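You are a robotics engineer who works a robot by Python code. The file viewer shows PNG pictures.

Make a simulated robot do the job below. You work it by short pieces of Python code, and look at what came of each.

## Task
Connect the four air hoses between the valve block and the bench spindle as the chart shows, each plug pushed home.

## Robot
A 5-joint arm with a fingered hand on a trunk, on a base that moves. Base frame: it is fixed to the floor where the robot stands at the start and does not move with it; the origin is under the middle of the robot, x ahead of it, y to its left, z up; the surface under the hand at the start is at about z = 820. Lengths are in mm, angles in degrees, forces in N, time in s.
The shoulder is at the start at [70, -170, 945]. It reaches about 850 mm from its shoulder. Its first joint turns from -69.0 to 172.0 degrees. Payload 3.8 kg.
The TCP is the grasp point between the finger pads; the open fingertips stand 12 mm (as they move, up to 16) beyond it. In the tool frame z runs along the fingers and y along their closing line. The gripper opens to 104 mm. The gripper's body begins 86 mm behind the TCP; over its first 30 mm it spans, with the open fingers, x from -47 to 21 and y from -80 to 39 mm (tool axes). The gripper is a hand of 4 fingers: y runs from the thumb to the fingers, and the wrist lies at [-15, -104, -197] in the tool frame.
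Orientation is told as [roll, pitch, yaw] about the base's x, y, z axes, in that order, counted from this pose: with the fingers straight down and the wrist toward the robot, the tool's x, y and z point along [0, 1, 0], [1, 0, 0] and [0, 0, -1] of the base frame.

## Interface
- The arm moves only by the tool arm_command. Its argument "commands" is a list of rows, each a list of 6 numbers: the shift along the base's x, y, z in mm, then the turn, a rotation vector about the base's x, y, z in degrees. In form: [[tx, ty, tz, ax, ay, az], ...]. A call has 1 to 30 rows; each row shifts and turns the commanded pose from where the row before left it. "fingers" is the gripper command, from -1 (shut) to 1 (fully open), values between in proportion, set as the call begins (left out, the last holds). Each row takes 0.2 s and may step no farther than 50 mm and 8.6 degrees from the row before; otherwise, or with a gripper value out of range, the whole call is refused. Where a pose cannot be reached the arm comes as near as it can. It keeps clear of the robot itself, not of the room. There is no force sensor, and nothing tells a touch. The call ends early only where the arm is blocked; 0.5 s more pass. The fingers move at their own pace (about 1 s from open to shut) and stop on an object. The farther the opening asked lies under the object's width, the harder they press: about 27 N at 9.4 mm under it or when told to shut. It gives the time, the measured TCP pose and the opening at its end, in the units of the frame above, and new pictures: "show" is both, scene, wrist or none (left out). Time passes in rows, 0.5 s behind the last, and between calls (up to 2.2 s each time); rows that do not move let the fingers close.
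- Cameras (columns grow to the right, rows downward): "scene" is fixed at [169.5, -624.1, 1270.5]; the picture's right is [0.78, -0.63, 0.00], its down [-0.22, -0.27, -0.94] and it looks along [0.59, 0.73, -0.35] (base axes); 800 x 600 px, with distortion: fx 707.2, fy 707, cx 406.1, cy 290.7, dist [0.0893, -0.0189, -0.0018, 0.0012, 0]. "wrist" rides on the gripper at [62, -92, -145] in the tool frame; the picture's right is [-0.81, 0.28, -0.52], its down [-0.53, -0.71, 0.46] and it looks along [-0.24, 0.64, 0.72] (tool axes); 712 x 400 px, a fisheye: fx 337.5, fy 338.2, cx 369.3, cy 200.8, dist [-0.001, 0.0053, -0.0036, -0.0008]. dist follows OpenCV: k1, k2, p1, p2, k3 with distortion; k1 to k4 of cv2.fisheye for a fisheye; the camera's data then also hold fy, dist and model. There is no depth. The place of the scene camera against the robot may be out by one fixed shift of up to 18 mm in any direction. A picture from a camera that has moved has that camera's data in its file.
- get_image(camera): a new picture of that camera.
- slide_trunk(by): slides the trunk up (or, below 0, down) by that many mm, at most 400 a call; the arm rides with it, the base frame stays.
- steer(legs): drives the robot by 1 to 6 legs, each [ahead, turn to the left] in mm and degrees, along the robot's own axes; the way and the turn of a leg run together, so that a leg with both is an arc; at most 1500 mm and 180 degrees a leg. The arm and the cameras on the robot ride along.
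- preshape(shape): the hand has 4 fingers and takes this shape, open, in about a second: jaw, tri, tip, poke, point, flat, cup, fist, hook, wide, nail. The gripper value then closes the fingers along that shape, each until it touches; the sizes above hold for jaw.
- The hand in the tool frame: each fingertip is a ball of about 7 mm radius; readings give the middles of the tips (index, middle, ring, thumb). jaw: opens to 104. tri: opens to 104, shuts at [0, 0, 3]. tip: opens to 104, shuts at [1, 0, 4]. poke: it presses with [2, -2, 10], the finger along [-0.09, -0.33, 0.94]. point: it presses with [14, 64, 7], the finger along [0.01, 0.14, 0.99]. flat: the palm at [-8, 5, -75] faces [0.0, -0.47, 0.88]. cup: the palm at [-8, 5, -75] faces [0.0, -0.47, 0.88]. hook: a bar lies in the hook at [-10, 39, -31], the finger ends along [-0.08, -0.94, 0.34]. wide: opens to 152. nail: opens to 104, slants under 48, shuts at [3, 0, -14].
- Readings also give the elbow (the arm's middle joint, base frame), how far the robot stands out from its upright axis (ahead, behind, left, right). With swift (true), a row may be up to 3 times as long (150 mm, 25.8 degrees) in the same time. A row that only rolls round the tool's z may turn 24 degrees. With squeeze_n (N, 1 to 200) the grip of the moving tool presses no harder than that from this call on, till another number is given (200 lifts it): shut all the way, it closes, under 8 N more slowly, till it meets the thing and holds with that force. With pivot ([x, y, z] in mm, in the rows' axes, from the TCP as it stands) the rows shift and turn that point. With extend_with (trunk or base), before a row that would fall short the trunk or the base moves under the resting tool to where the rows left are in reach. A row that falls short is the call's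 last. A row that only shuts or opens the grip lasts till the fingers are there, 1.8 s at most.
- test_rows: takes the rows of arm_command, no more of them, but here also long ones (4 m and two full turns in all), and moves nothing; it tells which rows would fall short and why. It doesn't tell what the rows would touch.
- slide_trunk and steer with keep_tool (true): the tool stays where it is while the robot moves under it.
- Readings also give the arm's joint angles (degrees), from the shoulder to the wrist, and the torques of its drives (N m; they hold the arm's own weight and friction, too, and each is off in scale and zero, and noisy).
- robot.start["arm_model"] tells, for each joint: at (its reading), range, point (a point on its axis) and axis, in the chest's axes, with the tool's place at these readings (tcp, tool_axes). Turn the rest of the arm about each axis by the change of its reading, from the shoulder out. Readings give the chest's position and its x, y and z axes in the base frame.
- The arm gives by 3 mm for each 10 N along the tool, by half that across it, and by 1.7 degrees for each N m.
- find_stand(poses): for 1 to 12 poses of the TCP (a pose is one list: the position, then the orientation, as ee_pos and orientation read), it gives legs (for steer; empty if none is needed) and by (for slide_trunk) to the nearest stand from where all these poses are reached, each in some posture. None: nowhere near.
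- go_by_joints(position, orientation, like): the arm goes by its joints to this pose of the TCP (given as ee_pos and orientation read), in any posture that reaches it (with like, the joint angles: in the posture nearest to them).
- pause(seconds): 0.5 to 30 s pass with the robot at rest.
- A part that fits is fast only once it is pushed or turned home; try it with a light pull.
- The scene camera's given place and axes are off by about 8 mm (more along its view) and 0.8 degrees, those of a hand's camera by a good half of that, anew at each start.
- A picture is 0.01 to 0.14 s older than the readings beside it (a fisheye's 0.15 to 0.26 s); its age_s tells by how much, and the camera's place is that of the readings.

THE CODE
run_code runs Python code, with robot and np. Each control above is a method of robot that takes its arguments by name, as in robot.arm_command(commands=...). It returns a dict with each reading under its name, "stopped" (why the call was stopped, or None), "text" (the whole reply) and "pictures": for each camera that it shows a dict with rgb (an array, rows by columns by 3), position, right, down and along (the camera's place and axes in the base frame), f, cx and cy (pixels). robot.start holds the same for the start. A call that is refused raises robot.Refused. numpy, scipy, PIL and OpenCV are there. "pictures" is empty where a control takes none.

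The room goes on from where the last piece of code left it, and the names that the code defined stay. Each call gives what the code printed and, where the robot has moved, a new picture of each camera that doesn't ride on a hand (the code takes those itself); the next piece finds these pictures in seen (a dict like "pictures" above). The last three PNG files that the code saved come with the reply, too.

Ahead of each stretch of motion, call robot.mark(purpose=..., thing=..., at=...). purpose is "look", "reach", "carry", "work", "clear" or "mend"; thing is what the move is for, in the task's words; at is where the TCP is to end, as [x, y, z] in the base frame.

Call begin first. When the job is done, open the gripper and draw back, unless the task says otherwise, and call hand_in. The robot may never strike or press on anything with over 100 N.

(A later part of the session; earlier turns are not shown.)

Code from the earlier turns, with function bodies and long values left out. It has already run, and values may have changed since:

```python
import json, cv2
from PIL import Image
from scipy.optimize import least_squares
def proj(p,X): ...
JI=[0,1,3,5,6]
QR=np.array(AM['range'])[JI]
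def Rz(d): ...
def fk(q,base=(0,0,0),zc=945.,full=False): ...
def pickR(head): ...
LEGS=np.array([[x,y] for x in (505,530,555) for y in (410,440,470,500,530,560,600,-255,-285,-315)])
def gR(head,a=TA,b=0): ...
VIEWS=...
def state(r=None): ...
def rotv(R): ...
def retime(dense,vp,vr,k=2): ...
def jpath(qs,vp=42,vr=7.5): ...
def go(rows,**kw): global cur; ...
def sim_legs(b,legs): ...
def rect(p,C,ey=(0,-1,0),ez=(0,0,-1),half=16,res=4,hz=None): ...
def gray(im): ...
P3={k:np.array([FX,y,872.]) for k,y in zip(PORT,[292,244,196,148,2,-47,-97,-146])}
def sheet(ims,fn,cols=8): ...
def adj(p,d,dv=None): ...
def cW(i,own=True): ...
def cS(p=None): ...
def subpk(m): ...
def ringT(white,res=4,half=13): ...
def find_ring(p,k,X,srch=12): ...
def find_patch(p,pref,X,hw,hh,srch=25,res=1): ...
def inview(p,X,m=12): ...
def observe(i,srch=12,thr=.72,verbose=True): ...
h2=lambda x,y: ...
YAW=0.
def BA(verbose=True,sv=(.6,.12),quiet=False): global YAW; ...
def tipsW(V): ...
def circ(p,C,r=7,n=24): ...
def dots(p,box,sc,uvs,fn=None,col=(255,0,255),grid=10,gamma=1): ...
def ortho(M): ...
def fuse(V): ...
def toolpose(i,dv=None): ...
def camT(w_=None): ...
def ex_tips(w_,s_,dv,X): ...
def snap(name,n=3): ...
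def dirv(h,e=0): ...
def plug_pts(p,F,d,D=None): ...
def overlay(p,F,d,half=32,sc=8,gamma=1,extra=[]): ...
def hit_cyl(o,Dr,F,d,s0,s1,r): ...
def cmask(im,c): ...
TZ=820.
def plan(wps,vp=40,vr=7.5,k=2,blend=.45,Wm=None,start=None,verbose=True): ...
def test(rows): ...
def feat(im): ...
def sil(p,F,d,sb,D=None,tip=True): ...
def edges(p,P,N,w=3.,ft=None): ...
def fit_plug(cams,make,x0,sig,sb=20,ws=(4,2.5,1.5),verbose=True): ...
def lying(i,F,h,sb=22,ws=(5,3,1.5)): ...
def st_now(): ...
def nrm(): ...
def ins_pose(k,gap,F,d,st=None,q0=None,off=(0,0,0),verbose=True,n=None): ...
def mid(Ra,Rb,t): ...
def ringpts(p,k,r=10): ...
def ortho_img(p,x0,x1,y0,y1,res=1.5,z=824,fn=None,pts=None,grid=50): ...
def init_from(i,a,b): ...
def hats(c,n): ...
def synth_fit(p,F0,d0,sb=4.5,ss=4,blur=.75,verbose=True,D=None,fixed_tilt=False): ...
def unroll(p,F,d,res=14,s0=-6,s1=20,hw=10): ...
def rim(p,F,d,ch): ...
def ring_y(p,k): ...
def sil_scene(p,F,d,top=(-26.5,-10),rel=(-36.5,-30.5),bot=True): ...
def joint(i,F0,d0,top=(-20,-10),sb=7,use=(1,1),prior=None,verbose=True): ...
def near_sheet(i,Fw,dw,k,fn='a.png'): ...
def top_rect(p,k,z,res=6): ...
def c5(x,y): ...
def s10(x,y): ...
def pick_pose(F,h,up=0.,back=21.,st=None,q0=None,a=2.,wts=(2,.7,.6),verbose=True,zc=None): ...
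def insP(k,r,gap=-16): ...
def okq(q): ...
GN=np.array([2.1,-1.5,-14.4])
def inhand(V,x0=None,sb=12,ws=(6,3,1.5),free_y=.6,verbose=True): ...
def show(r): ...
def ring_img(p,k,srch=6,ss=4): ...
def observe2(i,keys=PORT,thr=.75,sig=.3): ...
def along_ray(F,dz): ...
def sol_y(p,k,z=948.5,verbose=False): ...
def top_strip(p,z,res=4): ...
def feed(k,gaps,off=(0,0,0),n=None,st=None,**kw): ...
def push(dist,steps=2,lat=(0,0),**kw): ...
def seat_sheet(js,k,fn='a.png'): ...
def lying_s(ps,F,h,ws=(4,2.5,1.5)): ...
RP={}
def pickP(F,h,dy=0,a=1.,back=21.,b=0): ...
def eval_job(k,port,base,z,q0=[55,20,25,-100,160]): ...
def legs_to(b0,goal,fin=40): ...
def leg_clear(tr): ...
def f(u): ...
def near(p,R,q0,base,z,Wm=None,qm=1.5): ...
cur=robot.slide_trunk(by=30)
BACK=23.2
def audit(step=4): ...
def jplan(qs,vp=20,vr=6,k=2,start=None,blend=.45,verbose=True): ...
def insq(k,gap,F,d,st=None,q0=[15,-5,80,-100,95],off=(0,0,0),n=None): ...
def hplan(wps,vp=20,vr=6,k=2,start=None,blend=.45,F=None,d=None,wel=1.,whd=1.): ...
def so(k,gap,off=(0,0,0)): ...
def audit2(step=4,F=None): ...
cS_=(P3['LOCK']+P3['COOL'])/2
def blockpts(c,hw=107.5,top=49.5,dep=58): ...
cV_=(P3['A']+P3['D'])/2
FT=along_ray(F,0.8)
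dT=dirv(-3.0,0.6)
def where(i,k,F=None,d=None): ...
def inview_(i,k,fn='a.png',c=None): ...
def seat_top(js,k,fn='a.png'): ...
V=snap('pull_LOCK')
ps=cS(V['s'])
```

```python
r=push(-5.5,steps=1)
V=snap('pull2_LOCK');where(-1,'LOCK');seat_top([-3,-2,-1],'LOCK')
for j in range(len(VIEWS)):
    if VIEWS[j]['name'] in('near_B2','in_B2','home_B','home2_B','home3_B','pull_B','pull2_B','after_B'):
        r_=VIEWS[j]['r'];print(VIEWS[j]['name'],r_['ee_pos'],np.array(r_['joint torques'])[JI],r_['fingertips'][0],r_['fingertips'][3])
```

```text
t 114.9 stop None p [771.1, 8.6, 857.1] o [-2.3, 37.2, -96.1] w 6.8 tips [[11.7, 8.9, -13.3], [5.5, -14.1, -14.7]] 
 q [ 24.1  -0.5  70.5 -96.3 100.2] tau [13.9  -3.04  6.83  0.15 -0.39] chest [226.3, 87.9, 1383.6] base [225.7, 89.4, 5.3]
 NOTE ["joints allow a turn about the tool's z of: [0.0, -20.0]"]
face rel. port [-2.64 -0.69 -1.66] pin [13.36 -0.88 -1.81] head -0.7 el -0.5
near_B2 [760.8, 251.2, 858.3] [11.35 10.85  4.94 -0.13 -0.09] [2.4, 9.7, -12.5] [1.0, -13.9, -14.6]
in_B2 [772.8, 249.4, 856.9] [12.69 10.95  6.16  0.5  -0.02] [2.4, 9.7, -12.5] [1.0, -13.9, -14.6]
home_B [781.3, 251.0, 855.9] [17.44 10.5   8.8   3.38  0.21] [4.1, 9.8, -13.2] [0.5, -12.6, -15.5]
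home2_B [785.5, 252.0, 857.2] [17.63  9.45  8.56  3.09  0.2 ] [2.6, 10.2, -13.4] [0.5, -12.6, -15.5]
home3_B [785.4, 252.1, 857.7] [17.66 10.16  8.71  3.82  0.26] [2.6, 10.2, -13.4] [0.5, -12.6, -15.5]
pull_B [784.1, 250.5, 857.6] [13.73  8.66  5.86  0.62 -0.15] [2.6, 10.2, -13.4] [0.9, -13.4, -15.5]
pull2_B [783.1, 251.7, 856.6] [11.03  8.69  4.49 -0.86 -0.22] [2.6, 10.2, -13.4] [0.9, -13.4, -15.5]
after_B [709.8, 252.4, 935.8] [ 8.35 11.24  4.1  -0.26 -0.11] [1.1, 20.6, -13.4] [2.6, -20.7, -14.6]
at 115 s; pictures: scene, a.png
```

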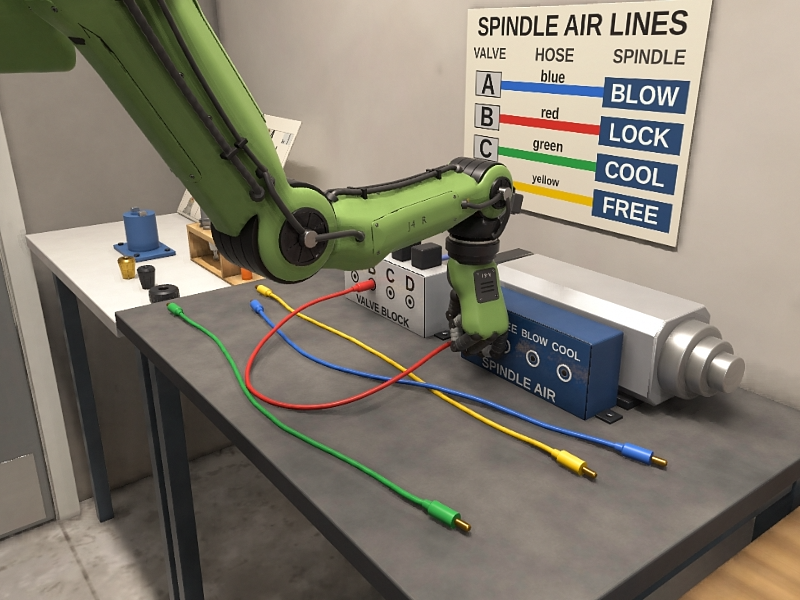

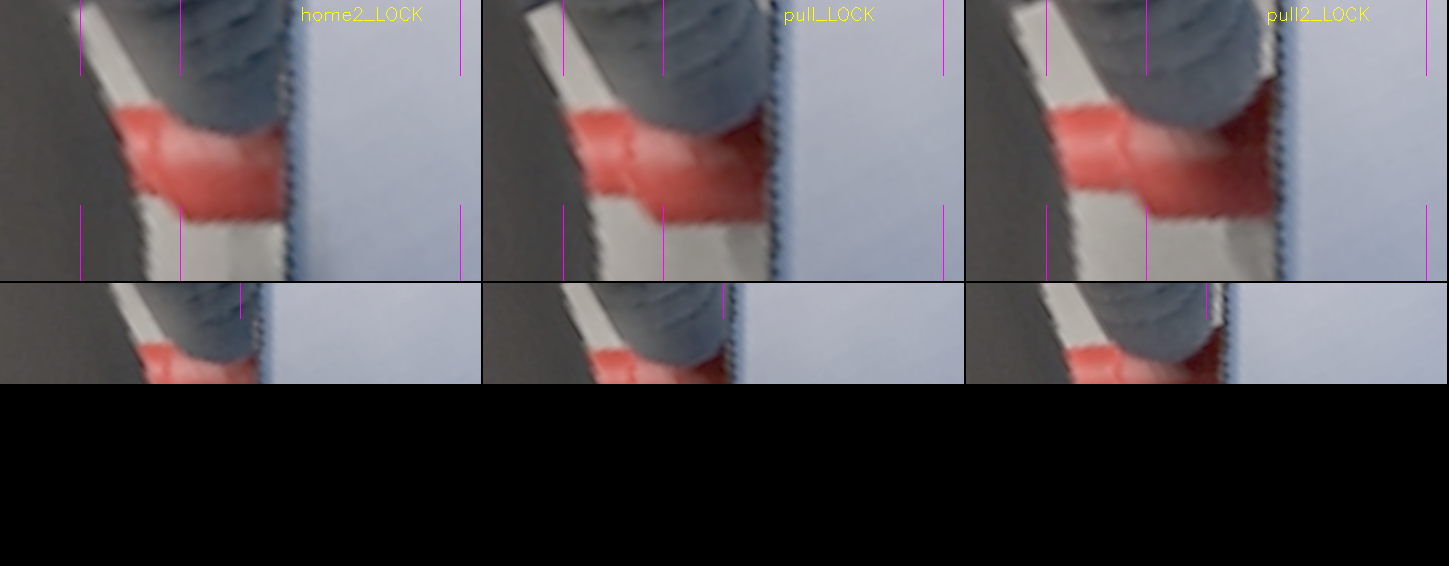

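```python
FT0=np.array([25.3,-2.4,-12.8]);dT0=dirv(-2.6,0.5)
def ev_pick(F,h,base,z,up=0,q0=[35,20,35,-102,160],wts=(2.5,.8,.45),m=2.5):
    Rd=gR(h,1.);Gw=F-BACK*dirv(h);Gw[2]=TZ+8.6+up;Wm=np.diag(wts)@pickR(h).T
    def res(q):
        pp,RR=fk(q,base,z);return np.r_[(pp+RR@GN-Gw)*5,Wm@rotv(RR@Rd.T)]
    lo,hi=QR[:,0]+m,QR[:,1]-m;lo[2]=20
    o=least_squares(res,np.clip(q0,lo+.1,hi-.1),bounds=(lo,hi),max_nfev=30)
    return np.sqrt(2*o.cost),o.fun[3:]/wts,o.x
def ev_ins(k,gap,base,z,q0=[20,0,75,-100,100]):
    n=nrm();tgt=P3[k]-(gap+16)*n
    def res(qq):
        pp,RR=fk(qq,base,z);return np.r_[pp+RR@FT0-tgt,np.degrees(RR@dT0-n)]
    lo,hi=QR[:,0]+2.5,QR[:,1]-2.5;lo[2]=18
    o=least_squares(res,np.clip(q0,lo+.01,hi-.01),bounds=(lo,hi),max_nfev=30);pp,RR=fk(o.x,base,z)
    return np.abs(o.fun).max(),np.degrees(np.arctan2(RR[1,2],-RR[2,2])),o.x
print(QR.T)
for k,port in (('y','FREE'),('b','BLOW'),('g','COOL')):
    for h in (0,5.3,12,18):
        for z in (1330,1355,1385,1420,1460):
            b=(225.5,89.4,h);a=ev_pick(*RP[k],b,z);a2=ev_pick(*RP[k],b,z,25,q0=a[2]);c=ev_ins(port,40,b,z);c2=ev_ins(port,-24,b,z)
            if a[0]<9: print(k,h,z,'pick %.1f'%a[0],a[1].round(1),a[2].round(),'up %.1f'%a2[0],'ins %.1f %.1f roll %.0f'%(c[0],c2[0],c2[1]),c[2].round(),c2[2].round())
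```

```text
[[ -66.  -23.    2. -115. -172.]
 [ 170.  147.  144.  115.  172.]]
y 0 1330 pick 0.8 [-0.1  0.7 -1.4] [  46.   12.   27. -110.  169.] up 10.6 ins 0.0 0.0 roll 37 [  18.   -1.   91. -110.   94.] [  29.   -0.   74. -104.   94.]
y 0 1355 pick 5.7 [ 2.1 -1.  -3.9] [  47.   12.   20. -102.  166.] up 0.8 ins 0.0 0.0 roll 37 [  17.   -1.   87. -105.   94.] [ 28.  -0.  69. -99.  94.]
y 5.3 1355 pick 3.8 [-0.3  3.1 -6.1] [  41.   15.   29. -107.  168.] up 9.5 ins 0.0 0.0 roll 33 [  14.    4.   91. -107.   98.] [  25.    4.   74. -101.   97.]
y 5.3 1385 pick 7.5 [  2.3   0.2 -10.3] [ 43.  15.  20. -97. 163.] up 3.5 ins 0.0 0.0 roll 33 [  14.    4.   86. -101.   98.] [ 25.   4.  68. -95.  97.]
y 12 1385 pick 7.8 [ -0.9   7.  -10.9] [  37.   19.   26. -101.  168.] up 8.9 ins 0.0 0.0 roll 28 [  10.    9.   90. -103.  104.] [ 21.   9.  74. -98. 102.]
b 18 1330 pick 4.0 [ 0.1  2.9 -7.2] [  44.   29.   20. -100.  152.] up 6.2 ins 3.1 0.0 roll 17 [   4.   21.  104. -112.  109.] [  17.   20.   87. -111.  105.]
b 18 1355 pick 8.7 [  2.5   1.8 -13. ] [ 42.  28.  20. -94. 147.] up 4.0 ins 0.0 0.0 roll 17 [   6.   20.   98. -111.  109.] [  16.   20.   83. -106.  105.]
g 0 1460 pick 0.7 [-0.   0.6 -1.2] [  12.   10.   56. -104.  166.] up 1.1 ins 0.0 0.0 roll 31 [ 18.   8.  64. -83.  91.] [ 34.   7.  38. -73.  90.]
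g 5.3 1460 pick 4.3 [-0.2  3.5 -7.1] [   7.   13.   62. -105.  166.] up 4.8 ins 0.0 0.0 roll 27 [ 14.  12.  69. -85.  96.] [ 28.  11.  46. -76.  94.]
g 12 1460 pick 8.8 [ -0.3   7.4 -14.3] [  -0.   16.   68. -104.  167.] up 9.4 ins 0.0 0.0 roll 22 [  9.  16.  73. -87. 103.] [ 22.  16.  54. -80.  99.]
at 115 s; pictures: none, as the robot has not moved
```

```python
print([l for l in cur['text'].split('\n') if 'stand' in l or 'elbow' in l]);print(LEGS)
for k,port,hs,xs,zs in (('y','FREE',(-3,0,2),(0,25),(1325,1340,1355,1370)),('b','BLOW',(0,6,12,18),(25,45),(1290,1310,1330,1350)),('g','COOL',(0,3,6),(0,25),(1440,1470))):
    for h in hs:
      for dx in xs:
        b=(225.5+dx*np.cos(np.radians(h)),89.4+dx*np.sin(np.radians(h)),h)
        for z in zs:
            a=ev_pick(*RP[k],b,z)
            if a[0]<4:
                a2=ev_pick(*RP[k],b,z,25,q0=a[2]);c=ev_ins(port,40,b,z);c2=ev_ins(port,-24,b,z)
                print(k,h,dx,z,'clear %.0f'%leg_clear([b]),'pick %.1f'%a[0],a[1].round(1),a[2].round(),'up %.1f'%a2[0],'ins %.1f %.1f roll %.0f'%(c[0],c2[0],c2[1]),c[2].round())
```

```text
['elbow: [476.4, -52.8, 1084.9]', 'stands out: [619.0, 272.0, 309.0, 309.0]']
[[ 505  410]
 [ 505  440]
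 [ 505  470]
 [ 505  500]
 [ 505  530]
 [ 505  560]
 [ 505  600]
 [ 505 -255]
 [ 505 -285]
 [ 505 -315]
 [ 530  410]
 [ 530  440]
 [ 530  470]
 [ 530  500]
 [ 530  530]
 [ 530  560]
 [ 530  600]
 [ 530 -255]
 [ 530 -285]
 [ 530 -315]
 [ 555  410]
 [ 555  440]
 [ 555  470]
 [ 555  500]
 [ 555  530]
 [ 555  560]
 [ 555  600]
 [ 555 -255]
 [ 555 -285]
 [ 555 -315]]
y -3 0 1325 clear 26 pick 1.6 [ 0.5 -1.2  0.7] [  50.    9.   20. -107.  169.] up 6.4 ins 0.0 0.0 roll 39 [  19.   -3.   90. -110.   92.]
y -3 25 1340 clear 20 pick 1.6 [-0.6 -0.4 -0.2] [  42.    9.   33. -112.  169.] up 21.5 ins 0.0 0.0 roll 40 [  14.   -3.   93. -109.   91.]
y -3 25 1355 clear 20 pick 0.5 [ 0.  -0.6 -0.1] [  43.    9.   27. -107.  169.] up 9.1 ins 0.0 0.0 roll 40 [  14.   -3.   91. -106.   91.]
y -3 25 1370 clear 20 pick 3.1 [ 1.2 -1.  -0.5] [  45.    9.   20. -101.  169.] up 0.3 ins 0.0 0.0 roll 40 [  14.   -3.   88. -103.   91.]
y 0 0 1325 clear 14 pick 1.0 [-0.1  0.8 -1.6] [  44.   12.   31. -112.  169.] up 19.2 ins 0.0 0.0 roll 37 [  18.   -1.   92. -111.   94.]
y 0 0 1340 clear 14 pick 0.8 [ 0.2  0.2 -1.2] [  48.   12.   20. -105.  169.] up 5.7 ins 0.0 0.0 roll 37 [  17.   -1.   90. -108.   94.]
y 0 25 1355 clear 12 pick 1.7 [-0.1  1.3 -2.9] [  38.   12.   36. -111.  169.] up 15.6 ins 0.0 0.0 roll 37 [  13.   -1.   93. -107.   94.]
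y 0 25 1370 clear 12 pick 1.3 [-0.1  1.  -2.1] [  42.   11.   26. -105.  169.] up 5.6 ins 0.0 0.0 roll 37 [  12.   -1.   91. -104.   94.]
y 2 0 1340 clear 19 pick 1.9 [-0.1  1.5 -3.1] [  44.   13.   28. -109.  169.] up 10.2 ins 0.0 0.0 roll 36 [  16.    1.   91. -109.   95.]
y 2 0 1355 clear 19 pick 2.6 [ 0.7  0.5 -3.8] [  46.   13.   20. -102.  167.] up 2.2 ins 0.0 0.0 roll 36 [  16.    1.   89. -106.   95.]
y 2 25 1355 clear 2 pick 3.0 [-0.2  2.6 -4.8] [  36.   13.   40. -112.  168.] up 19.6 ins 0.0 0.0 roll 36 [  12.    1.   95. -108.   95.]
y 2 25 1370 clear 2 pick 2.7 [-0.2  2.1 -4.5] [  38.   13.   33. -107.  168.] up 10.8 ins 0.0 0.0 roll 36 [  11.    1.   92. -105.   95.]
b 6 25 1290 clear 14 pick 3.1 [ 0.7 -1.9  4.5] [  50.   20.   23. -110.  156.] up 10.7 ins 8.4 4.0 roll 27 [   7.   11.  112. -112.   98.]
b 6 45 1310 clear -6 pick 1.0 [-0.  -0.7  1.8] [  43.   20.   34. -112.  155.] up 12.2 ins 5.6 1.9 roll 27 [   4.   11.  112. -112.   99.]
b 6 45 1330 clear -6 pick 2.5 [ 0.7 -1.4  3.1] [  47.   20.   21. -104.  156.] up 3.4 ins 2.0 0.0 roll 27 [   5.   11.  107. -112.   98.]
b 12 25 1310 clear 43 pick 2.8 [-0.4  2.2 -4.1] [  39.   25.   36. -111.  153.] up 10.9 ins 6.1 2.0 roll 21 [   3.   17.  111. -112.  104.]
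b 12 25 1330 clear 43 pick 0.9 [ 0.1  0.6 -1.6] [  46.   25.   20. -102.  154.] up 3.3 ins 2.5 0.0 roll 22 [   5.   16.  106. -112.  104.]
b 12 45 1350 clear 23 pick 3.2 [-0.6  2.6 -4.5] [  38.   24.   31. -104.  154.] up 4.8 ins 0.0 0.0 roll 21 [   2.   16.  105. -112.  105.]
g 0 0 1440 clear 14 pick 1.1 [-0.   0.8 -1.8] [  10.   11.   63. -109.  165.] up 11.9 ins 0.0 0.0 roll 31 [ 17.   8.  70. -88.  91.]
g 0 0 1470 clear 14 pick 0.6 [-0.   0.4 -0.9] [  13.   10.   52. -102.  166.] up 1.0 ins 0.0 0.0 roll 31 [ 18.   8.  61. -81.  91.]
g 0 25 1440 clear 12 pick 1.6 [-0.1  1.3 -2.7] [   5.   11.   70. -111.  166.] up 13.6 ins 0.0 0.0 roll 30 [ 12.   8.  76. -90.  92.]
g 0 25 1470 clear 12 pick 1.1 [-0.   0.9 -1.8] [   8.   10.   60. -104.  166.] up 1.5 ins 0.0 0.0 roll 30 [ 13.   8.  69. -83.  92.]
g 3 0 1440 clear 24 pick 3.1 [-0.1  2.5 -5.2] [   7.   12.   67. -109.  165.] up 10.5 ins 0.0 0.0 roll 28 [ 15.  10.  72. -88.  94.]
g 3 0 1470 clear 24 pick 2.5 [-0.1  2.  -4.2] [  10.   12.   56. -102.  166.] up 3.0 ins 0.0 0.0 roll 29 [ 16.  10.  64. -82.  94.]
g 3 25 1470 clear -1 pick 3.1 [-0.1  2.5 -5.2] [   5.   12.   63. -103.  166.] up 3.6 ins 0.0 0.0 roll 28 [ 11.  10.  71. -84.  95.]
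at 115 s; pictures: none, as the robot has not moved
```

```python
def fixbase(st=None):
    p,R,q,base,z=st or state();pf,Rf=fk(q,base,z);return (base[0]+(p-pf)[0],base[1]+(p-pf)[1],base[2]),z+(p-pf)[2]
def q_for(Fw,h,e=0,q0=None,st=None,F=None,d=None,wel=1.,whd=1.,bz=None):
    st=st or state();base,z=bz or fixbase(st);F=FT if F is None else F;d=dT if d is None else d;q0=np.array(st[2] if q0 is None else q0,float)
    he=lambda v:np.degrees([np.arctan2(v[1],v[0]),np.arcsin(v[2])])
    def res(y):
        pp,RR=fk(y,base,z);e_=he(RR@d)-[h,e];e_[0]=(e_[0]+180)%360-180
        return np.r_[(pp+RR@F-Fw)*2,e_*[whd,wel],(y-q0)*.003]
    lo,hi=QR[:,0]+2,QR[:,1]-2;lo[2]=20
    o=least_squares(res,np.clip(q0,lo+1e-3,hi-1e-3),bounds=(lo,hi));print('q_for',o.x.round(1),'err',o.fun[:5].round(1));return o.x
bY=(225.5,89.4,0.);zY=1345
a=ev_pick(*RP['y'],bY,zY);print(a);aH=ev_pick(*RP['y'],bY,zY,22,q0=a[2],m=4);print(aH);qH=aH[2]
p0_,R0_,q_,b_,z_=state();Fw=p0_+R0_@FT
q1=q_for(Fw-26*R0_[:,2]-6*nrm(),YAW,0)
q2=q_for(Fw+[-45,-75,45],-14,0,q0=q1)
q3=q_for(np.array([712,-160,905.]),-50,0,q0=q2)
rows=jplan([q1,q2,q3,qH],vp=32,vr=7.5);audit2();test(rows)
print(fk(qH,bY,z_)[0],fk(qH,bY,zY)[0])
```

```text
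(np.float64(2.366237076743451), array([ 0.86, -0.19, -2.07]), array([  47.78,   11.56,   20.  , -103.78,  168.18]))
(np.float64(3.304732200262029), array([-1.25, -0.29, -1.89]), array([  46.69,   11.8 ,   26.18, -111.  ,  168.  ]))
q_for [  22.5    0.9   77.2 -101.1   99. ] err [ 0.  0. -0. -0. -0.]
q_for [  16.1    5.6   91.7 -111.   110.4] err [ 0. -0. -0.  0. -0.]
q_for [  10.5   11.3   95.6 -113.   145.3] err [ 0.2  0.2 -0.5  0.8  6.1]
rows 16
[771.   9. 857.] pin [812.  -1. 868.] head -2 el -0 roll 37 [ 24.  -0.  70. -96. 100.] low 835
[770.   5. 862.] pin [811.  -4. 873.] head -2 el -0 roll 37 [ 24.  -0.  72. -97. 100.] low 840
[768.   1. 867.] pin [809.  -8. 878.] head -2 el -0 roll 37 [ 23.   0.  74. -99. 100.] low 845
[764.  -8. 876.] pin [805. -17. 887.] head -2 el -0 roll 36 [  22.    1.   77. -101.  100.] low 855
[758. -20. 882.] pin [798. -30. 893.] head -4 el -0 roll 35 [  21.    2.   80. -103.  101.] low 862
[752. -30. 886.] pin [792. -41. 897.] head -6 el -0 roll 34 [  20.    3.   83. -105.  103.] low 866
[746. -39. 890.] pin [786. -52. 901.] head -8 el -0 roll 33 [  19.    4.   85. -107.  105.] low 871
[727. -69. 898.] pin [765. -88. 909.] head -18 el 0 roll 30 [  16.    6.   91. -111.  114.] low 881
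[720. -88. 896.] pin [ 754. -112.  908.] head -26 el 1 roll 28 [  14.    8.   93. -112.  122.] low 880
[717. -97. 894.] pin [ 749. -123.  907.] head -30 el 2 roll 28 [  14.    8.   93. -112.  126.] low 880
[ 711. -115.  891.] pin [ 739. -145.  906.] head -39 el 3 roll 26 [  12.   10.   94. -112.  135.] low 878
[ 715. -147.  877.] pin [ 735. -182.  893.] head -53 el 4 roll 22 [  16.   11.   86. -113.  148.] low 867
[ 733. -162.  863.] pin [ 749. -200.  877.] head -62 el 2 roll 16 [  24.   11.   69. -112.  154.] low 858
[ 742. -172.  859.] pin [ 754. -211.  872.] head -70 el 0 roll 9 [  33.   12.   52. -112.  160.] low 859
[ 740. -176.  866.] pin [ 748. -217.  879.] head -77 el -0 roll 2 [  42.   12.   35. -111.  165.] low 871
[ 735. -177.  873.] pin [ 742. -217.  887.] head -81 el 0 roll -1 [  47.   12.   26. -111.  168.] low 880
every row is in reach
fingertips at the last pose, as now bent (base frame): [[727.0, -188.0, 890.0], [736.0, -165.0, 934.0], [737.0, -149.0, 941.0], [749.0, -178.0, 891.0]]
[ 707.33 -223.23  874.74] [ 707.33 -223.23  836.14]
at 115 s; pictures: scene
```

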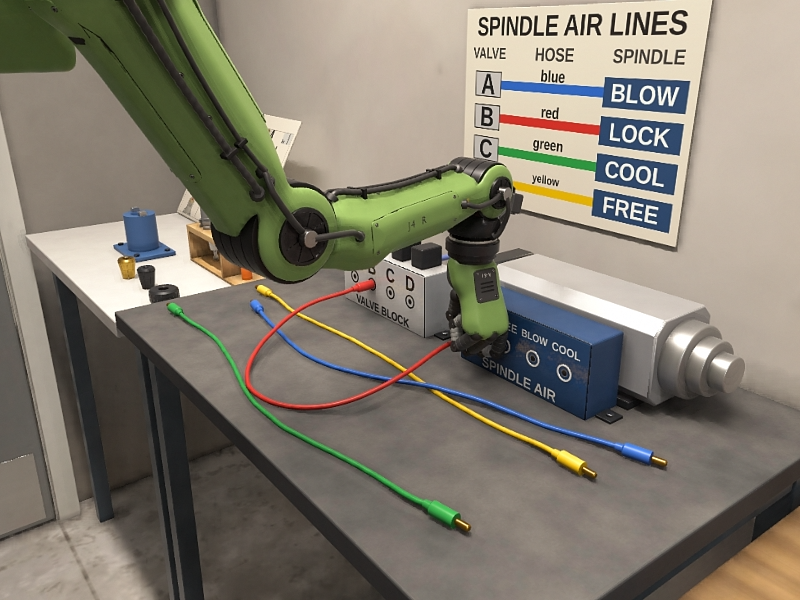

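```python
HS=np.array([(2,20,-14,7),(2,-21,-15,7),(1,43,-15,9),(-1,-40,-16,10),(2,51,-36,10),(-12,33,-28,9),(-30,33,-30,9),(11,33,-72,11),(-36,33,-72,11),(-3,-50,-50,14),(-5,-55,-85,20),(-13,-46,-116,34),(-15,-104,-197,45),(62,-92,-145,25)],float)
def boxes():
    return {'valve':(cV_,(0,-107.5,-50),(58,107.5,49.5)),'sol':(cV_,(8,-95,49),(50,95,82)),'spb':(cS_,(0,-107.5,-50),(58,107.5,49.5)),'spin':(cS_,(58,-125,-50),(165,150,82)),'nose':(cS_,(62,-235,-35),(160,-125,62))}
def clr(pp,RR):
    X=pp+HS[:,:3]@RR.T;best=(1e9,'',0)
    for n_,(c,lo,hi) in boxes().items():
        Y=(X-c)@Rz(YAW);e=np.maximum(np.array(lo)-Y,Y-np.array(hi));dd=np.linalg.norm(np.maximum(e,0),axis=1)+np.minimum(e.max(1),0)-HS[:,3]
        if dd.min()<best[0]: best=(round(dd.min()),n_,int(dd.argmin()))
    return best
def audit2(step=4,F=None):
    L=plan.last;F=FT if F is None else F
    for (pp,RR),q_ in list(zip(L['dense'],L['qs']))[::step]+[(L['dense'][-1],L['qs'][-1])]:
        X=pp+HS[:,:3]@RR.T;d_=RR@dT;ro=np.degrees(np.arctan2(-RR[2,1],-RR[2,2]))
        print(pp.round(),'pin',(pp+RR@(F+[16,0,0])).round(),'head %.0f el %.0f roll %.0f'%(np.degrees(np.arctan2(d_[1],d_[0])),np.degrees(np.arcsin(d_[2])),ro),q_.round(),'low %.0f'%(X[:,2]-HS[:,3]).min(),clr(pp,RR))
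q3=q_for(np.array([690,-165,905.]),-50,0,q0=q2,wel=.3,whd=.3)
rows=jplan([q1,q2,q3],vp=32,vr=7.5);audit2(6);test(rows)
for h_,z__ in ((5.3,z_),(0,z_),(0,zY)): pp,RR=fk(q3,(225.5,89.4,h_),z__);print(pp,clr(pp,RR),(pp+HS[:,:3]@RR.T)[:,2].min())
rows2=jplan([qH],start=(*fk(q3,bY,zY),q3,bY,zY));audit2(3)
```

```text
q_for [   6.    12.1  100.9 -113.   146.1] err [ 0.   0.  -0.1  0.3  2.2]
rows 10
[771.   9. 857.] pin [812.  -1. 868.] head -2 el -0 roll 37 [ 24.  -0.  70. -96. 100.] low 834 (9, 'spb', 7)
[769.   3. 864.] pin [810.  -6. 875.] head -2 el -0 roll 37 [ 24.   0.  73. -98. 100.] low 842 (11, 'spb', 7)
[764.  -8. 876.] pin [805. -17. 887.] head -2 el -0 roll 36 [  22.    1.   77. -101.  100.] low 854 (16, 'spb', 7)
[755. -25. 884.] pin [795. -36. 895.] head -5 el -0 roll 34 [  21.    2.   81. -104.  102.] low 863 (29, 'spb', 7)
[746. -39. 890.] pin [786. -52. 901.] head -8 el -0 roll 33 [  19.    4.   85. -107.  105.] low 870 (39, 'spb', 3)
[717. -84. 896.] pin [ 752. -106.  909.] head -23 el 1 roll 29 [  13.    7.   94. -111.  120.] low 879 (61, 'spb', 3)
[ 700. -112.  891.] pin [ 729. -140.  906.] head -35 el 4 roll 27 [  10.   10.   97. -112.  132.] low 876 (72, 'spb', 3)
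[ 681. -140.  890.] pin [ 704. -172.  906.] head -47 el 7 roll 26 [   7.   12.  100. -113.  144.] low 876 (86, 'spb', 3)
[ 678. -144.  889.] pin [ 700. -178.  907.] head -49 el 7 roll 25 [   6.   12.  101. -113.  146.] low 876 (88, 'spb', 3)
every row is in reach
fingertips at the last pose, as now bent (base frame): [[673.0, -160.0, 902.0], [650.0, -146.0, 944.0], [639.0, -133.0, 950.0], [684.0, -141.0, 913.0]]
[ 677.39 -145.16  890.91] (89, 'spb', 3) 886.1707863817438
[ 653.79 -185.89  890.91] (110, 'spb', 3) 886.1707863817438
[ 653.79 -185.89  852.31] (109, 'spb', 3) 847.5707863817439
rows 10
[ 654. -186.  852.] pin [ 672. -221.  870.] head -54 el 7 roll 25 [   6.   12.  101. -113.  146.] low 839 (109, 'spb', 3)
[ 682. -204.  830.] pin [ 697. -241.  846.] head -62 el 4 roll 20 [  15.   12.   84. -113.  151.] low 821 (76, 'spb', 9)
[ 700. -217.  819.] pin [ 712. -256.  834.] head -70 el 2 roll 14 [  25.   12.   66. -112.  156.] low 814 (48, 'spb', 10)
[ 710. -224.  819.] pin [ 717. -264.  833.] head -77 el 1 roll 8 [  34.   12.   49. -112.  161.] low 819 (32, 'spb', 11)
[ 710. -224.  830.] pin [ 714. -265.  843.] head -84 el 0 roll 1 [  44.   12.   32. -111.  166.] low 835 (23, 'spb', 11)
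[ 707. -223.  836.] pin [ 711. -264.  849.] head -86 el 0 roll -1 [  47.   12.   26. -111.  168.] low 841 (23, 'spb', 11)
at 115 s; pictures: scene
```

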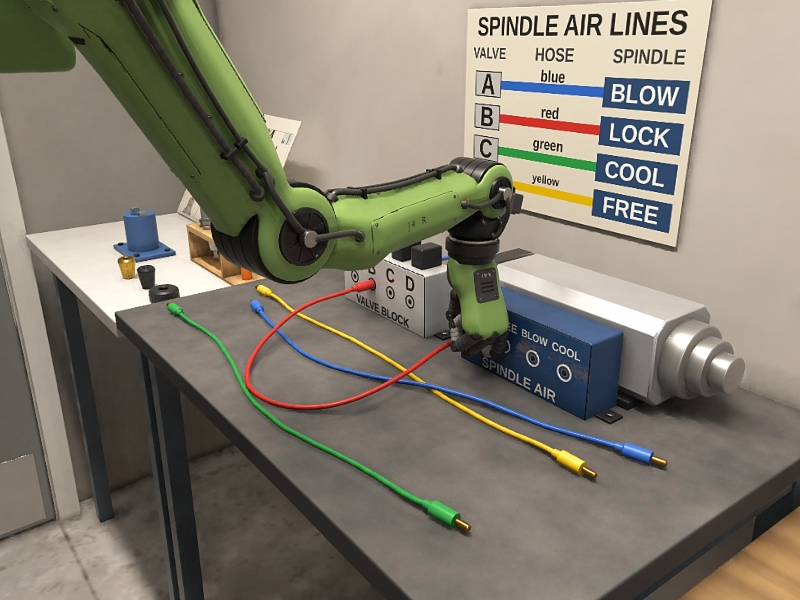

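```python
q3=q_for(np.array([700,-160,912.]),-48,0,q0=q2,wel=.3,whd=.3)
q4=q_for(np.array([722,-205,905.]),-70,0,q0=(q3+qH)/2,wel=.3,whd=.3)
rows=jplan([q1,q2,q3,q4,qH],vp=32,vr=7.5);audit2(5);test(rows)
```

```text
q_for [   7.2   11.8  101.  -113.   144.1] err [ 0.   0.  -0.1  0.2  2.3]
q_for [  15.5   13.8   86.7 -113.   163. ] err [ 0.   0.  -0.1  0.4  3.1]
rows 17
[771.   9. 857.] pin [812.  -1. 868.] head -2 el -0 roll 37 [ 24.  -0.  70. -96. 100.] low 834 (9, 'spb', 7)
[769.   4. 863.] pin [810.  -5. 874.] head -2 el -0 roll 37 [ 24.  -0.  73. -98. 100.] low 841 (11, 'spb', 7)
[767.  -3. 871.] pin [808. -12. 882.] head -2 el -0 roll 36 [  23.    0.   75. -100.   99.] low 849 (13, 'spb', 7)
[759. -18. 881.] pin [800. -28. 892.] head -4 el -0 roll 35 [  21.    2.   80. -103.  101.] low 860 (23, 'spb', 7)
[752. -30. 886.] pin [792. -41. 897.] head -6 el -0 roll 34 [  20.    3.   83. -105.  103.] low 865 (33, 'spb', 7)
[740. -47. 893.] pin [780. -61. 904.] head -10 el -0 roll 32 [  18.    4.   87. -108.  107.] low 873 (43, 'spb', 3)
[718. -84. 898.] pin [ 753. -106.  911.] head -23 el 1 roll 29 [  14.    7.   94. -112.  120.] low 881 (60, 'spb', 3)
[ 709. -102.  896.] pin [ 741. -128.  911.] head -31 el 3 roll 28 [  12.    9.   96. -112.  127.] low 881 (65, 'spb', 3)
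[ 698. -124.  896.] pin [ 725. -154.  912.] head -41 el 5 roll 27 [   9.   11.   99. -113.  137.] low 881 (72, 'spb', 3)
[ 702. -159.  891.] pin [ 720. -194.  910.] head -57 el 8 roll 25 [  11.   13.   95. -113.  153.] low 878 (61, 'spb', 3)
[ 704. -161.  891.] pin [ 720. -197.  909.] head -58 el 9 roll 25 [  11.   13.   94. -113.  154.] low 878 (58, 'spb', 3)
[ 710. -169.  889.] pin [ 724. -206.  908.] head -62 el 9 roll 24 [  13.   13.   91. -113.  157.] low 877 (51, 'spb', 3)
[ 728. -187.  877.] pin [ 737. -225.  895.] head -71 el 8 roll 19 [  21.   13.   77. -113.  164.] low 868 (27, 'spb', 3)
[ 741. -189.  865.] pin [ 749. -228.  881.] head -75 el 5 roll 12 [  31.   13.   57. -112.  165.] low 862 (5, 'spb', 9)
[ 741. -183.  866.] pin [ 748. -223.  880.] head -79 el 2 roll 4 [  41.   12.   38. -111.  167.] low 869 (-5, 'spb', 9)
[ 735. -177.  873.] pin [ 742. -217.  887.] head -81 el 0 roll -1 [  47.   12.   26. -111.  168.] low 878 (-3, 'spb', 9)
every row is in reach
fingertips at the last pose, as now bent (base frame): [[727.0, -188.0, 890.0], [736.0, -165.0, 934.0], [737.0, -149.0, 941.0], [749.0, -178.0, 891.0]]
at 115 s; pictures: scene
```

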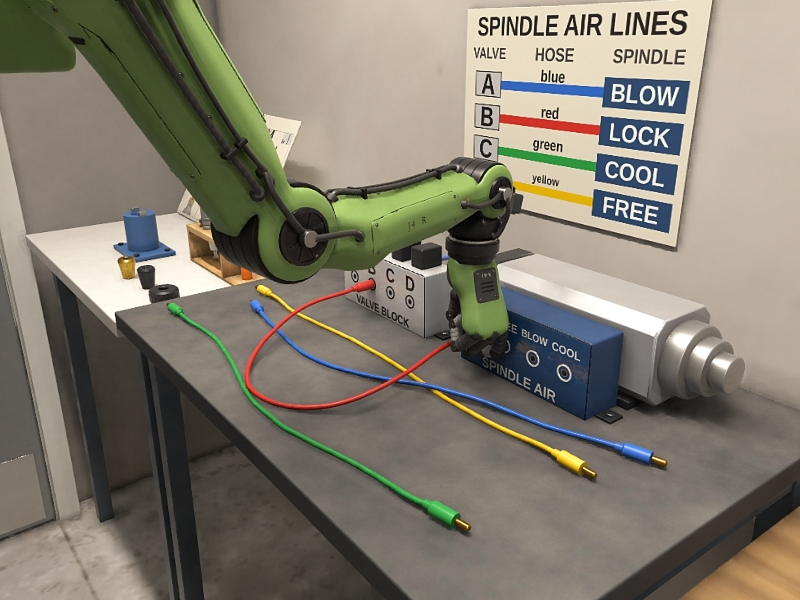

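```python
rows=jplan([q1,q2,q3],vp=32,vr=7.5)
robot.mark(purpose='clear',thing='red hose plug in the LOCK port',at=[690,-140,895])
r=go(np.vstack([[[0]*6],rows]),fingers=-1+2*25/104,squeeze_n=12)
robot.mark(purpose='reach',thing='yellow hose, spindle-end plug',at=[707,-223,814])
cur=robot.steer(legs=[[0,-5.3]]);show(cur)
V=snap('after_LOCK')
u=proj(cS(),P3['LOCK']);Fh=P3['LOCK']
dots(cS(V['s']),(u[0]-45,u[1]-25,u[0]+45,u[1]+35),12,[plug_pts(cS(),Fh,nrm()),ringpts(cS(),'FREE')],'a.png',gamma=.7);
Image.fromarray(V['p']['rgb']).resize((1424,800),Image.BICUBIC).save('b.png')
```

```text
rows 10
t 119.0 stop None p [687.7, -137.8, 898.0] o [7.6, 26.2, -136.4] w 24.4 tips [[1.5, 20.8, -13.4], [2.4, -21.2, -14.9]] 
 q [   7.2   11.8  101.2 -113.2  143.7] tau [ 7.78  3.6   5.36 -0.19 -0.17] chest [224.6, 89.9, 1383.8] base [225.6, 89.4, 5.3]
 NOTE ["joints allow a turn about the tool's z of: [0.0, 0.0]"]
t 120.1 stop None p [663.7, -179.7, 899.3] o [7.6, 26.1, -141.8] w 24.4 tips [[1.5, 20.8, -13.4], [2.4, -21.2, -14.9]] 
 q [   7.2   11.8  101.2 -113.2  143.7] tau [ 7.47  4.4   5.33 -0.29 -0.14] chest [225.7, 91.4, 1384.3] base [224.3, 92.4, -0.2]
at 120 s; pictures: scene, a.png, b.png
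```

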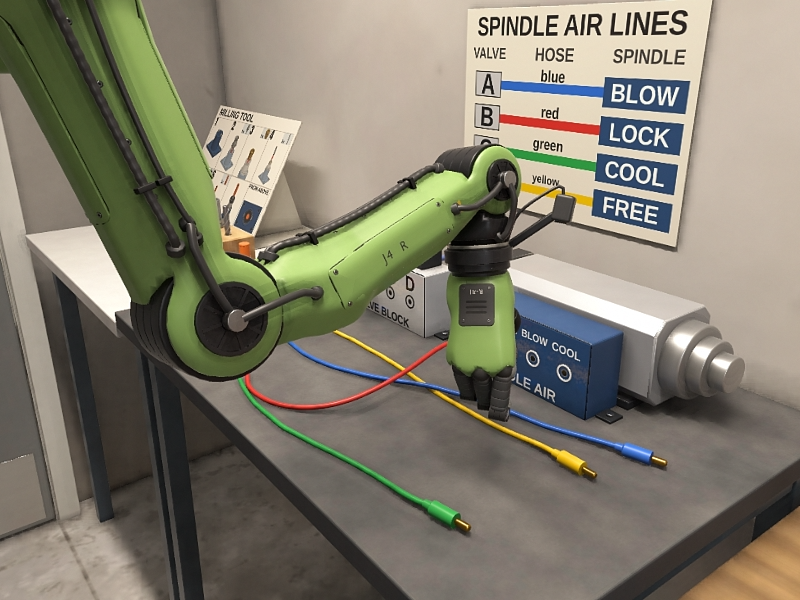

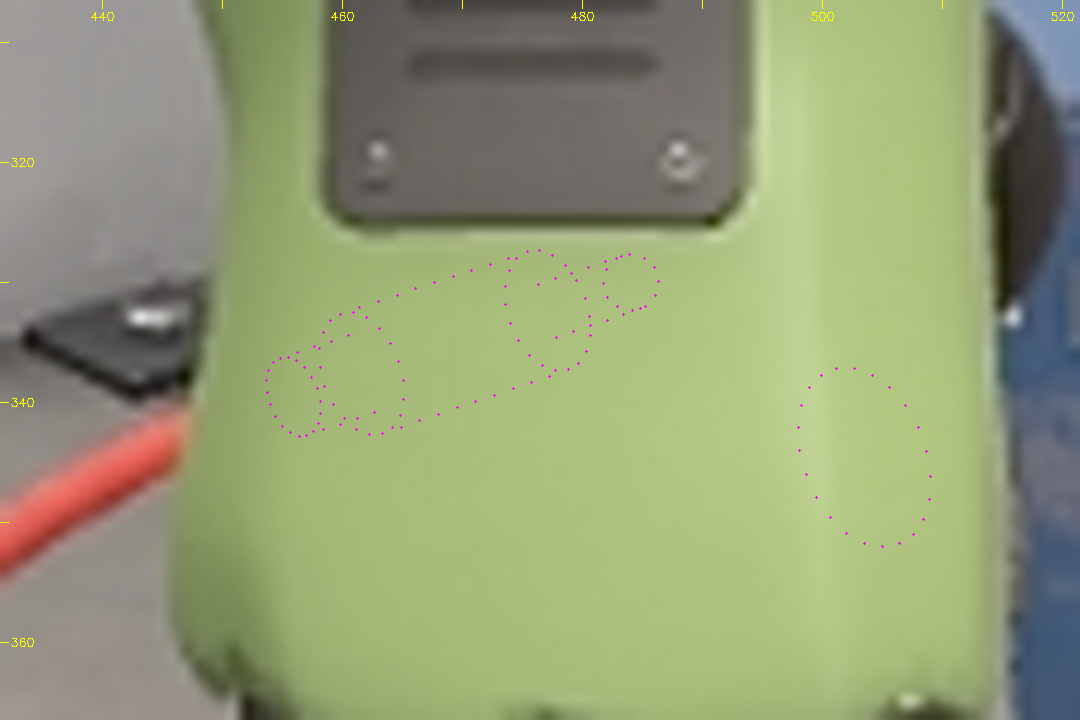

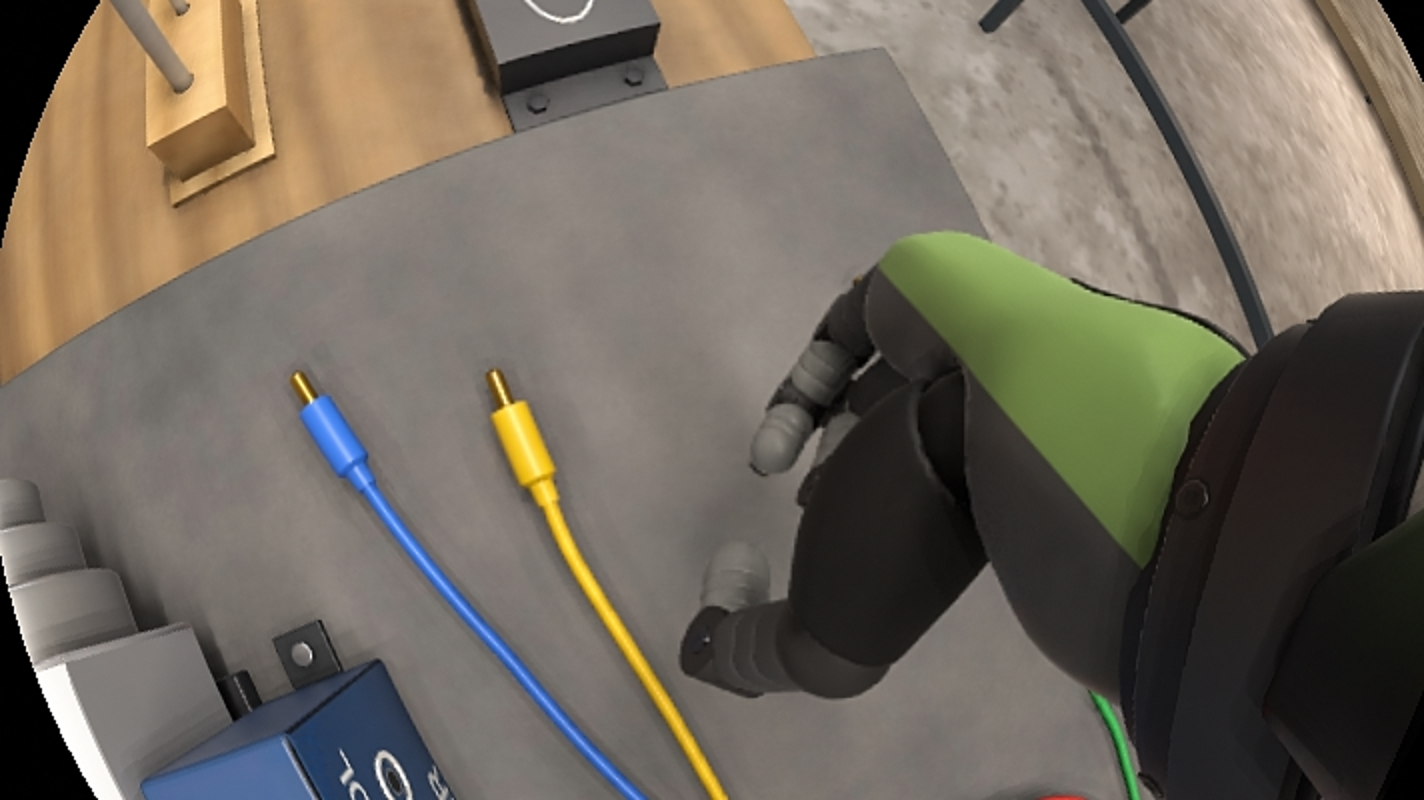

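```python
print(cur['elbow'])
for k in 'yb':
    Fk,hk=lying(-1,*RP[k],sb=30);print(k,Fk,hk,RP[k]);RP[k]=(Fk,hk)
sheet([overlay(cW(-1),RP[k][0],dirv(RP[k][1]),half=45,sc=7) for k in 'yb'],'a.png',2)
bN,zN=fixbase();print(bN,zN)
for z__ in (1335,1340,1345,1350):
    a=ev_pick(*RP['y'],bN,z__);a2=ev_pick(*RP['y'],bN,z__,18,q0=a[2]);print(z__,a,a2)
```

```text
[370.2, -150.0, 1057.1]
fit [ 709.31 -248.8   -90.12] rms px 0.44
y [ 709.31 -248.8   827.  ] -90.11511878583013 (array([ 708.64, -248.3 ,  827.3 ]), np.float64(-91.06507598369063))
fit [ 780.53 -280.67  -76.01] rms px 0.405
b [ 780.53 -280.67  827.  ] -76.00631161134116 (array([ 780.18, -280.42,  827.3 ]), np.float64(-76.15127769454163))
(np.float64(226.09982941063225), np.float64(91.58906916874213), np.float64(-0.07448447140744036)) 1384.087498900967
1335 (np.float64(0.24928935903523966), array([-0.02,  0.2 , -0.41]), array([  47.35,   11.82,   22.67, -106.92,  168.66])) (np.float64(3.9863286188734435), array([-1.54,  0.7 ,  0.48]), array([  46.56,   11.98,   27.49, -112.5 ,  169.5 ]))
1340 (np.float64(0.8899266322475149), array([ 0.33, -0.1 , -0.64]), array([  48.19,   11.8 ,   20.  , -104.74,  168.3 ])) (np.float64(0.999555439335597), array([-0.3 ,  0.76, -0.53]), array([  44.62,   11.91,   30.75, -112.5 ,  168.88]))
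1345 (np.float64(2.5178868425226324), array([ 0.95, -0.45, -1.48]), array([  47.78,   11.77,   20.  , -103.67,  167.47])) (np.float64(0.5488075337972609), array([-0.04,  0.43, -0.93]), array([  44.98,   11.87,   29.12, -110.95,  168.39]))
1350 (np.float64(4.16787639861764), array([ 1.58, -0.8 , -2.34]), array([  47.36,   11.73,   20.  , -102.58,  166.63])) (np.float64(0.38379588011476856), array([-0.03,  0.3 , -0.64]), array([  46.28,   11.83,   25.48, -108.64,  168.55]))
at 120 s; pictures: a.png
```

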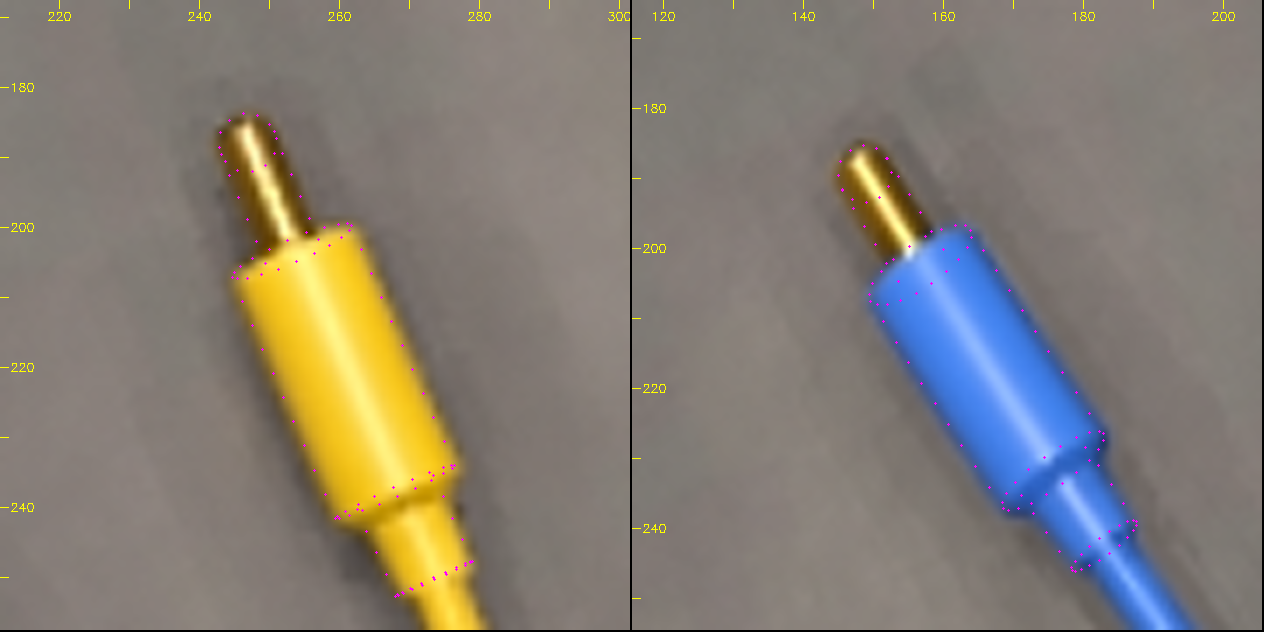

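```python
zY=1339
a=ev_pick(*RP['y'],bN,zY);aH=ev_pick(*RP['y'],bN,zY,16,q0=a[2]);print(aH);qH=aH[2]
qm=(state()[2]+qH)/2;qm[3]=-112.5
rows=jplan([qm+[2,0,2,0,0],qH],vp=30,vr=7.5);audit2(4);test(rows)
```

```text
(np.float64(0.6557331487299918), array([-0.06,  0.53, -1.05]), array([  44.24,   11.91,   31.4 , -112.5 ,  168.33]))
rows 9
[ 664. -180.  899.] pin [ 683. -214.  917.] head -52 el 7 roll 26 [   7.   12.  101. -113.  144.] low 885 (102, 'spb', 3)
[ 684. -189.  892.] pin [ 701. -225.  909.] head -56 el 6 roll 24 [  12.   12.   93. -113.  147.] low 879 (78, 'spb', 3)
[ 702. -198.  888.] pin [ 717. -235.  904.] head -61 el 5 roll 23 [  17.   12.   85. -113.  150.] low 877 (57, 'spb', 3)
[ 727. -213.  883.] pin [ 737. -252.  898.] head -70 el 3 roll 17 [  27.   12.   68. -113.  156.] low 875 (32, 'spb', 3)
[ 727. -222.  875.] pin [ 733. -262.  890.] head -78 el 1 roll 10 [  36.   12.   51. -112.  162.] low 874 (29, 'spb', 9)
[ 722. -223.  874.] pin [ 727. -264.  888.] head -81 el 1 roll 7 [  38.   12.   44. -112.  164.] low 875 (32, 'spb', 9)
[ 715. -224.  874.] pin [ 720. -265.  888.] head -83 el 1 roll 3 [  41.   12.   38. -112.  166.] low 877 (35, 'spb', 9)
[ 708. -224.  875.] pin [ 711. -265.  889.] head -86 el 1 roll -0 [  44.   12.   31. -112.  168.] low 881 (39, 'spb', 9)
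[ 708. -224.  875.] pin [ 711. -265.  889.] head -86 el 1 roll -0 [  44.   12.   31. -112.  168.] low 881 (39, 'spb', 9)
every row is in reach
fingertips at the last pose, as now bent (base frame): [[687.0, -228.0, 888.0], [711.0, -216.0, 923.0], [714.0, -200.0, 931.0], [728.0, -227.0, 890.0]]
at 120 s; pictures: scene
```

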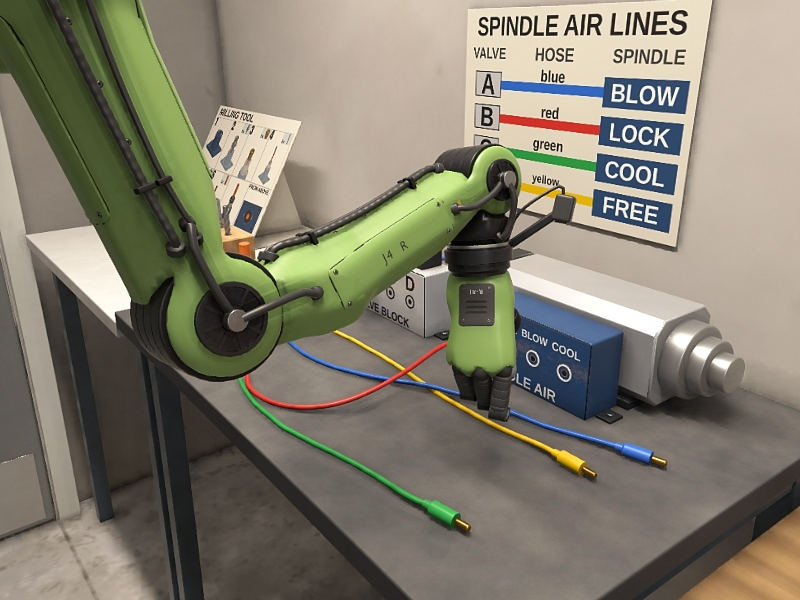

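```python
r=go(rows)
assert r['stopped'] is None and r['ee_pos'][2]>868
cur=robot.slide_trunk(by=zY-state()[4]);show(cur)
V=snap('pre_yR')
F2,h2_=lying(-1,*RP['y'])
u=proj(cS(),P3['LOCK'])
sheet([overlay(cW(-1),F2,dirv(h2_),half=70,sc=5),dots(cS(V['s']),(u[0]-35,u[1]-25,u[0]+25,u[1]+25),14,[plug_pts(cS(),P3['LOCK'],nrm())],gamma=.7)],'a.png',2)
pp,RR=pick_pose(F2,h2_,-0.5,back=BACK,a=1,q0=a[2],wts=(2.5,.8,.45),st=st_now())
rows=plan([(pp,RR)],vp=11,k=1,start=st_now());audit2();print(rows);test(rows)
```

```text
t 122.9 stop None p [706.9, -225.8, 874.1] o [1.7, 0.2, -179.1] w 24.4 tips [[1.5, 20.8, -13.4], [2.4, -21.2, -14.9]] 
 q [  43.6   11.9   32.6 -112.8  168.4] tau [13.63  4.17  5.01 -0.85 -0.15] chest [225.6, 90.2, 1384.1] base [224.3, 92.4, -0.1]
 NOTE ["joints allow a turn about the tool's z of: [0.0, 0.0]"]
t 124.1 stop None p [707.5, -224.8, 829.4] o [1.6, 0.1, -179.1] w 24.4 tips [[1.5, 20.8, -13.4], [2.4, -21.2, -14.9]] 
 q [  44.    12.    31.7 -112.5  168.4] tau [14.47  4.12  4.56 -0.69 -0.14] chest [225.2, 90.5, 1339.4] base [224.3, 92.4, -0.1]
fit [ 706.7  -249.59  -88.24] rms px 0.55
pick pose [ 704.45 -224.52  813.67] pos err 0.0 rot err (roll,tilt,yaw) [ 0.03 -0.25  0.55] q [  46.63   11.83   23.07 -106.51  167.7 ]
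rows 2 max err [0.   0.19] end err [0.   0.19] q end [  45.85   11.87   24.76 -107.53  167.68] qmin [  44.     11.87   24.76 -112.5   167.68] qmax [  45.85   12.     31.7  -107.53  168.4 ]
[ 708. -225.  829.] pin [ 711. -266.  843.] head -86 el 1 roll -0 [  44.   12.   32. -112.  168.] low 835 (21, 'spb', 11)
[ 707. -225.  824.] pin [ 710. -266.  838.] head -86 el 1 roll -0 [  44.   12.   30. -111.  168.] low 830 (20, 'spb', 11)
[ 706. -225.  820.] pin [ 709. -266.  833.] head -86 el 1 roll -0 [  45.   12.   28. -110.  168.] low 825 (20, 'spb', 11)
[ 705. -225.  815.] pin [ 708. -266.  828.] head -86 el 0 roll -0 [  46.   12.   25. -108.  168.] low 821 (19, 'spb', 11)
[ 704. -225.  814.] pin [ 708. -266.  827.] head -86 el 0 roll -0 [  46.   12.   25. -108.  168.] low 820 (19, 'spb', 11)
[[-1.61  0.38 -7.66  0.38  0.06  0.21]
 [-1.61  0.38 -7.66  0.43  0.04  0.17]]
every row is in reach
fingertips at the last pose, as now bent (base frame): [[684.0, -227.0, 827.0], [708.0, -215.0, 862.0], [710.0, -199.0, 870.0], [725.0, -226.0, 829.0]]
at 124 s; pictures: scene, a.png
```

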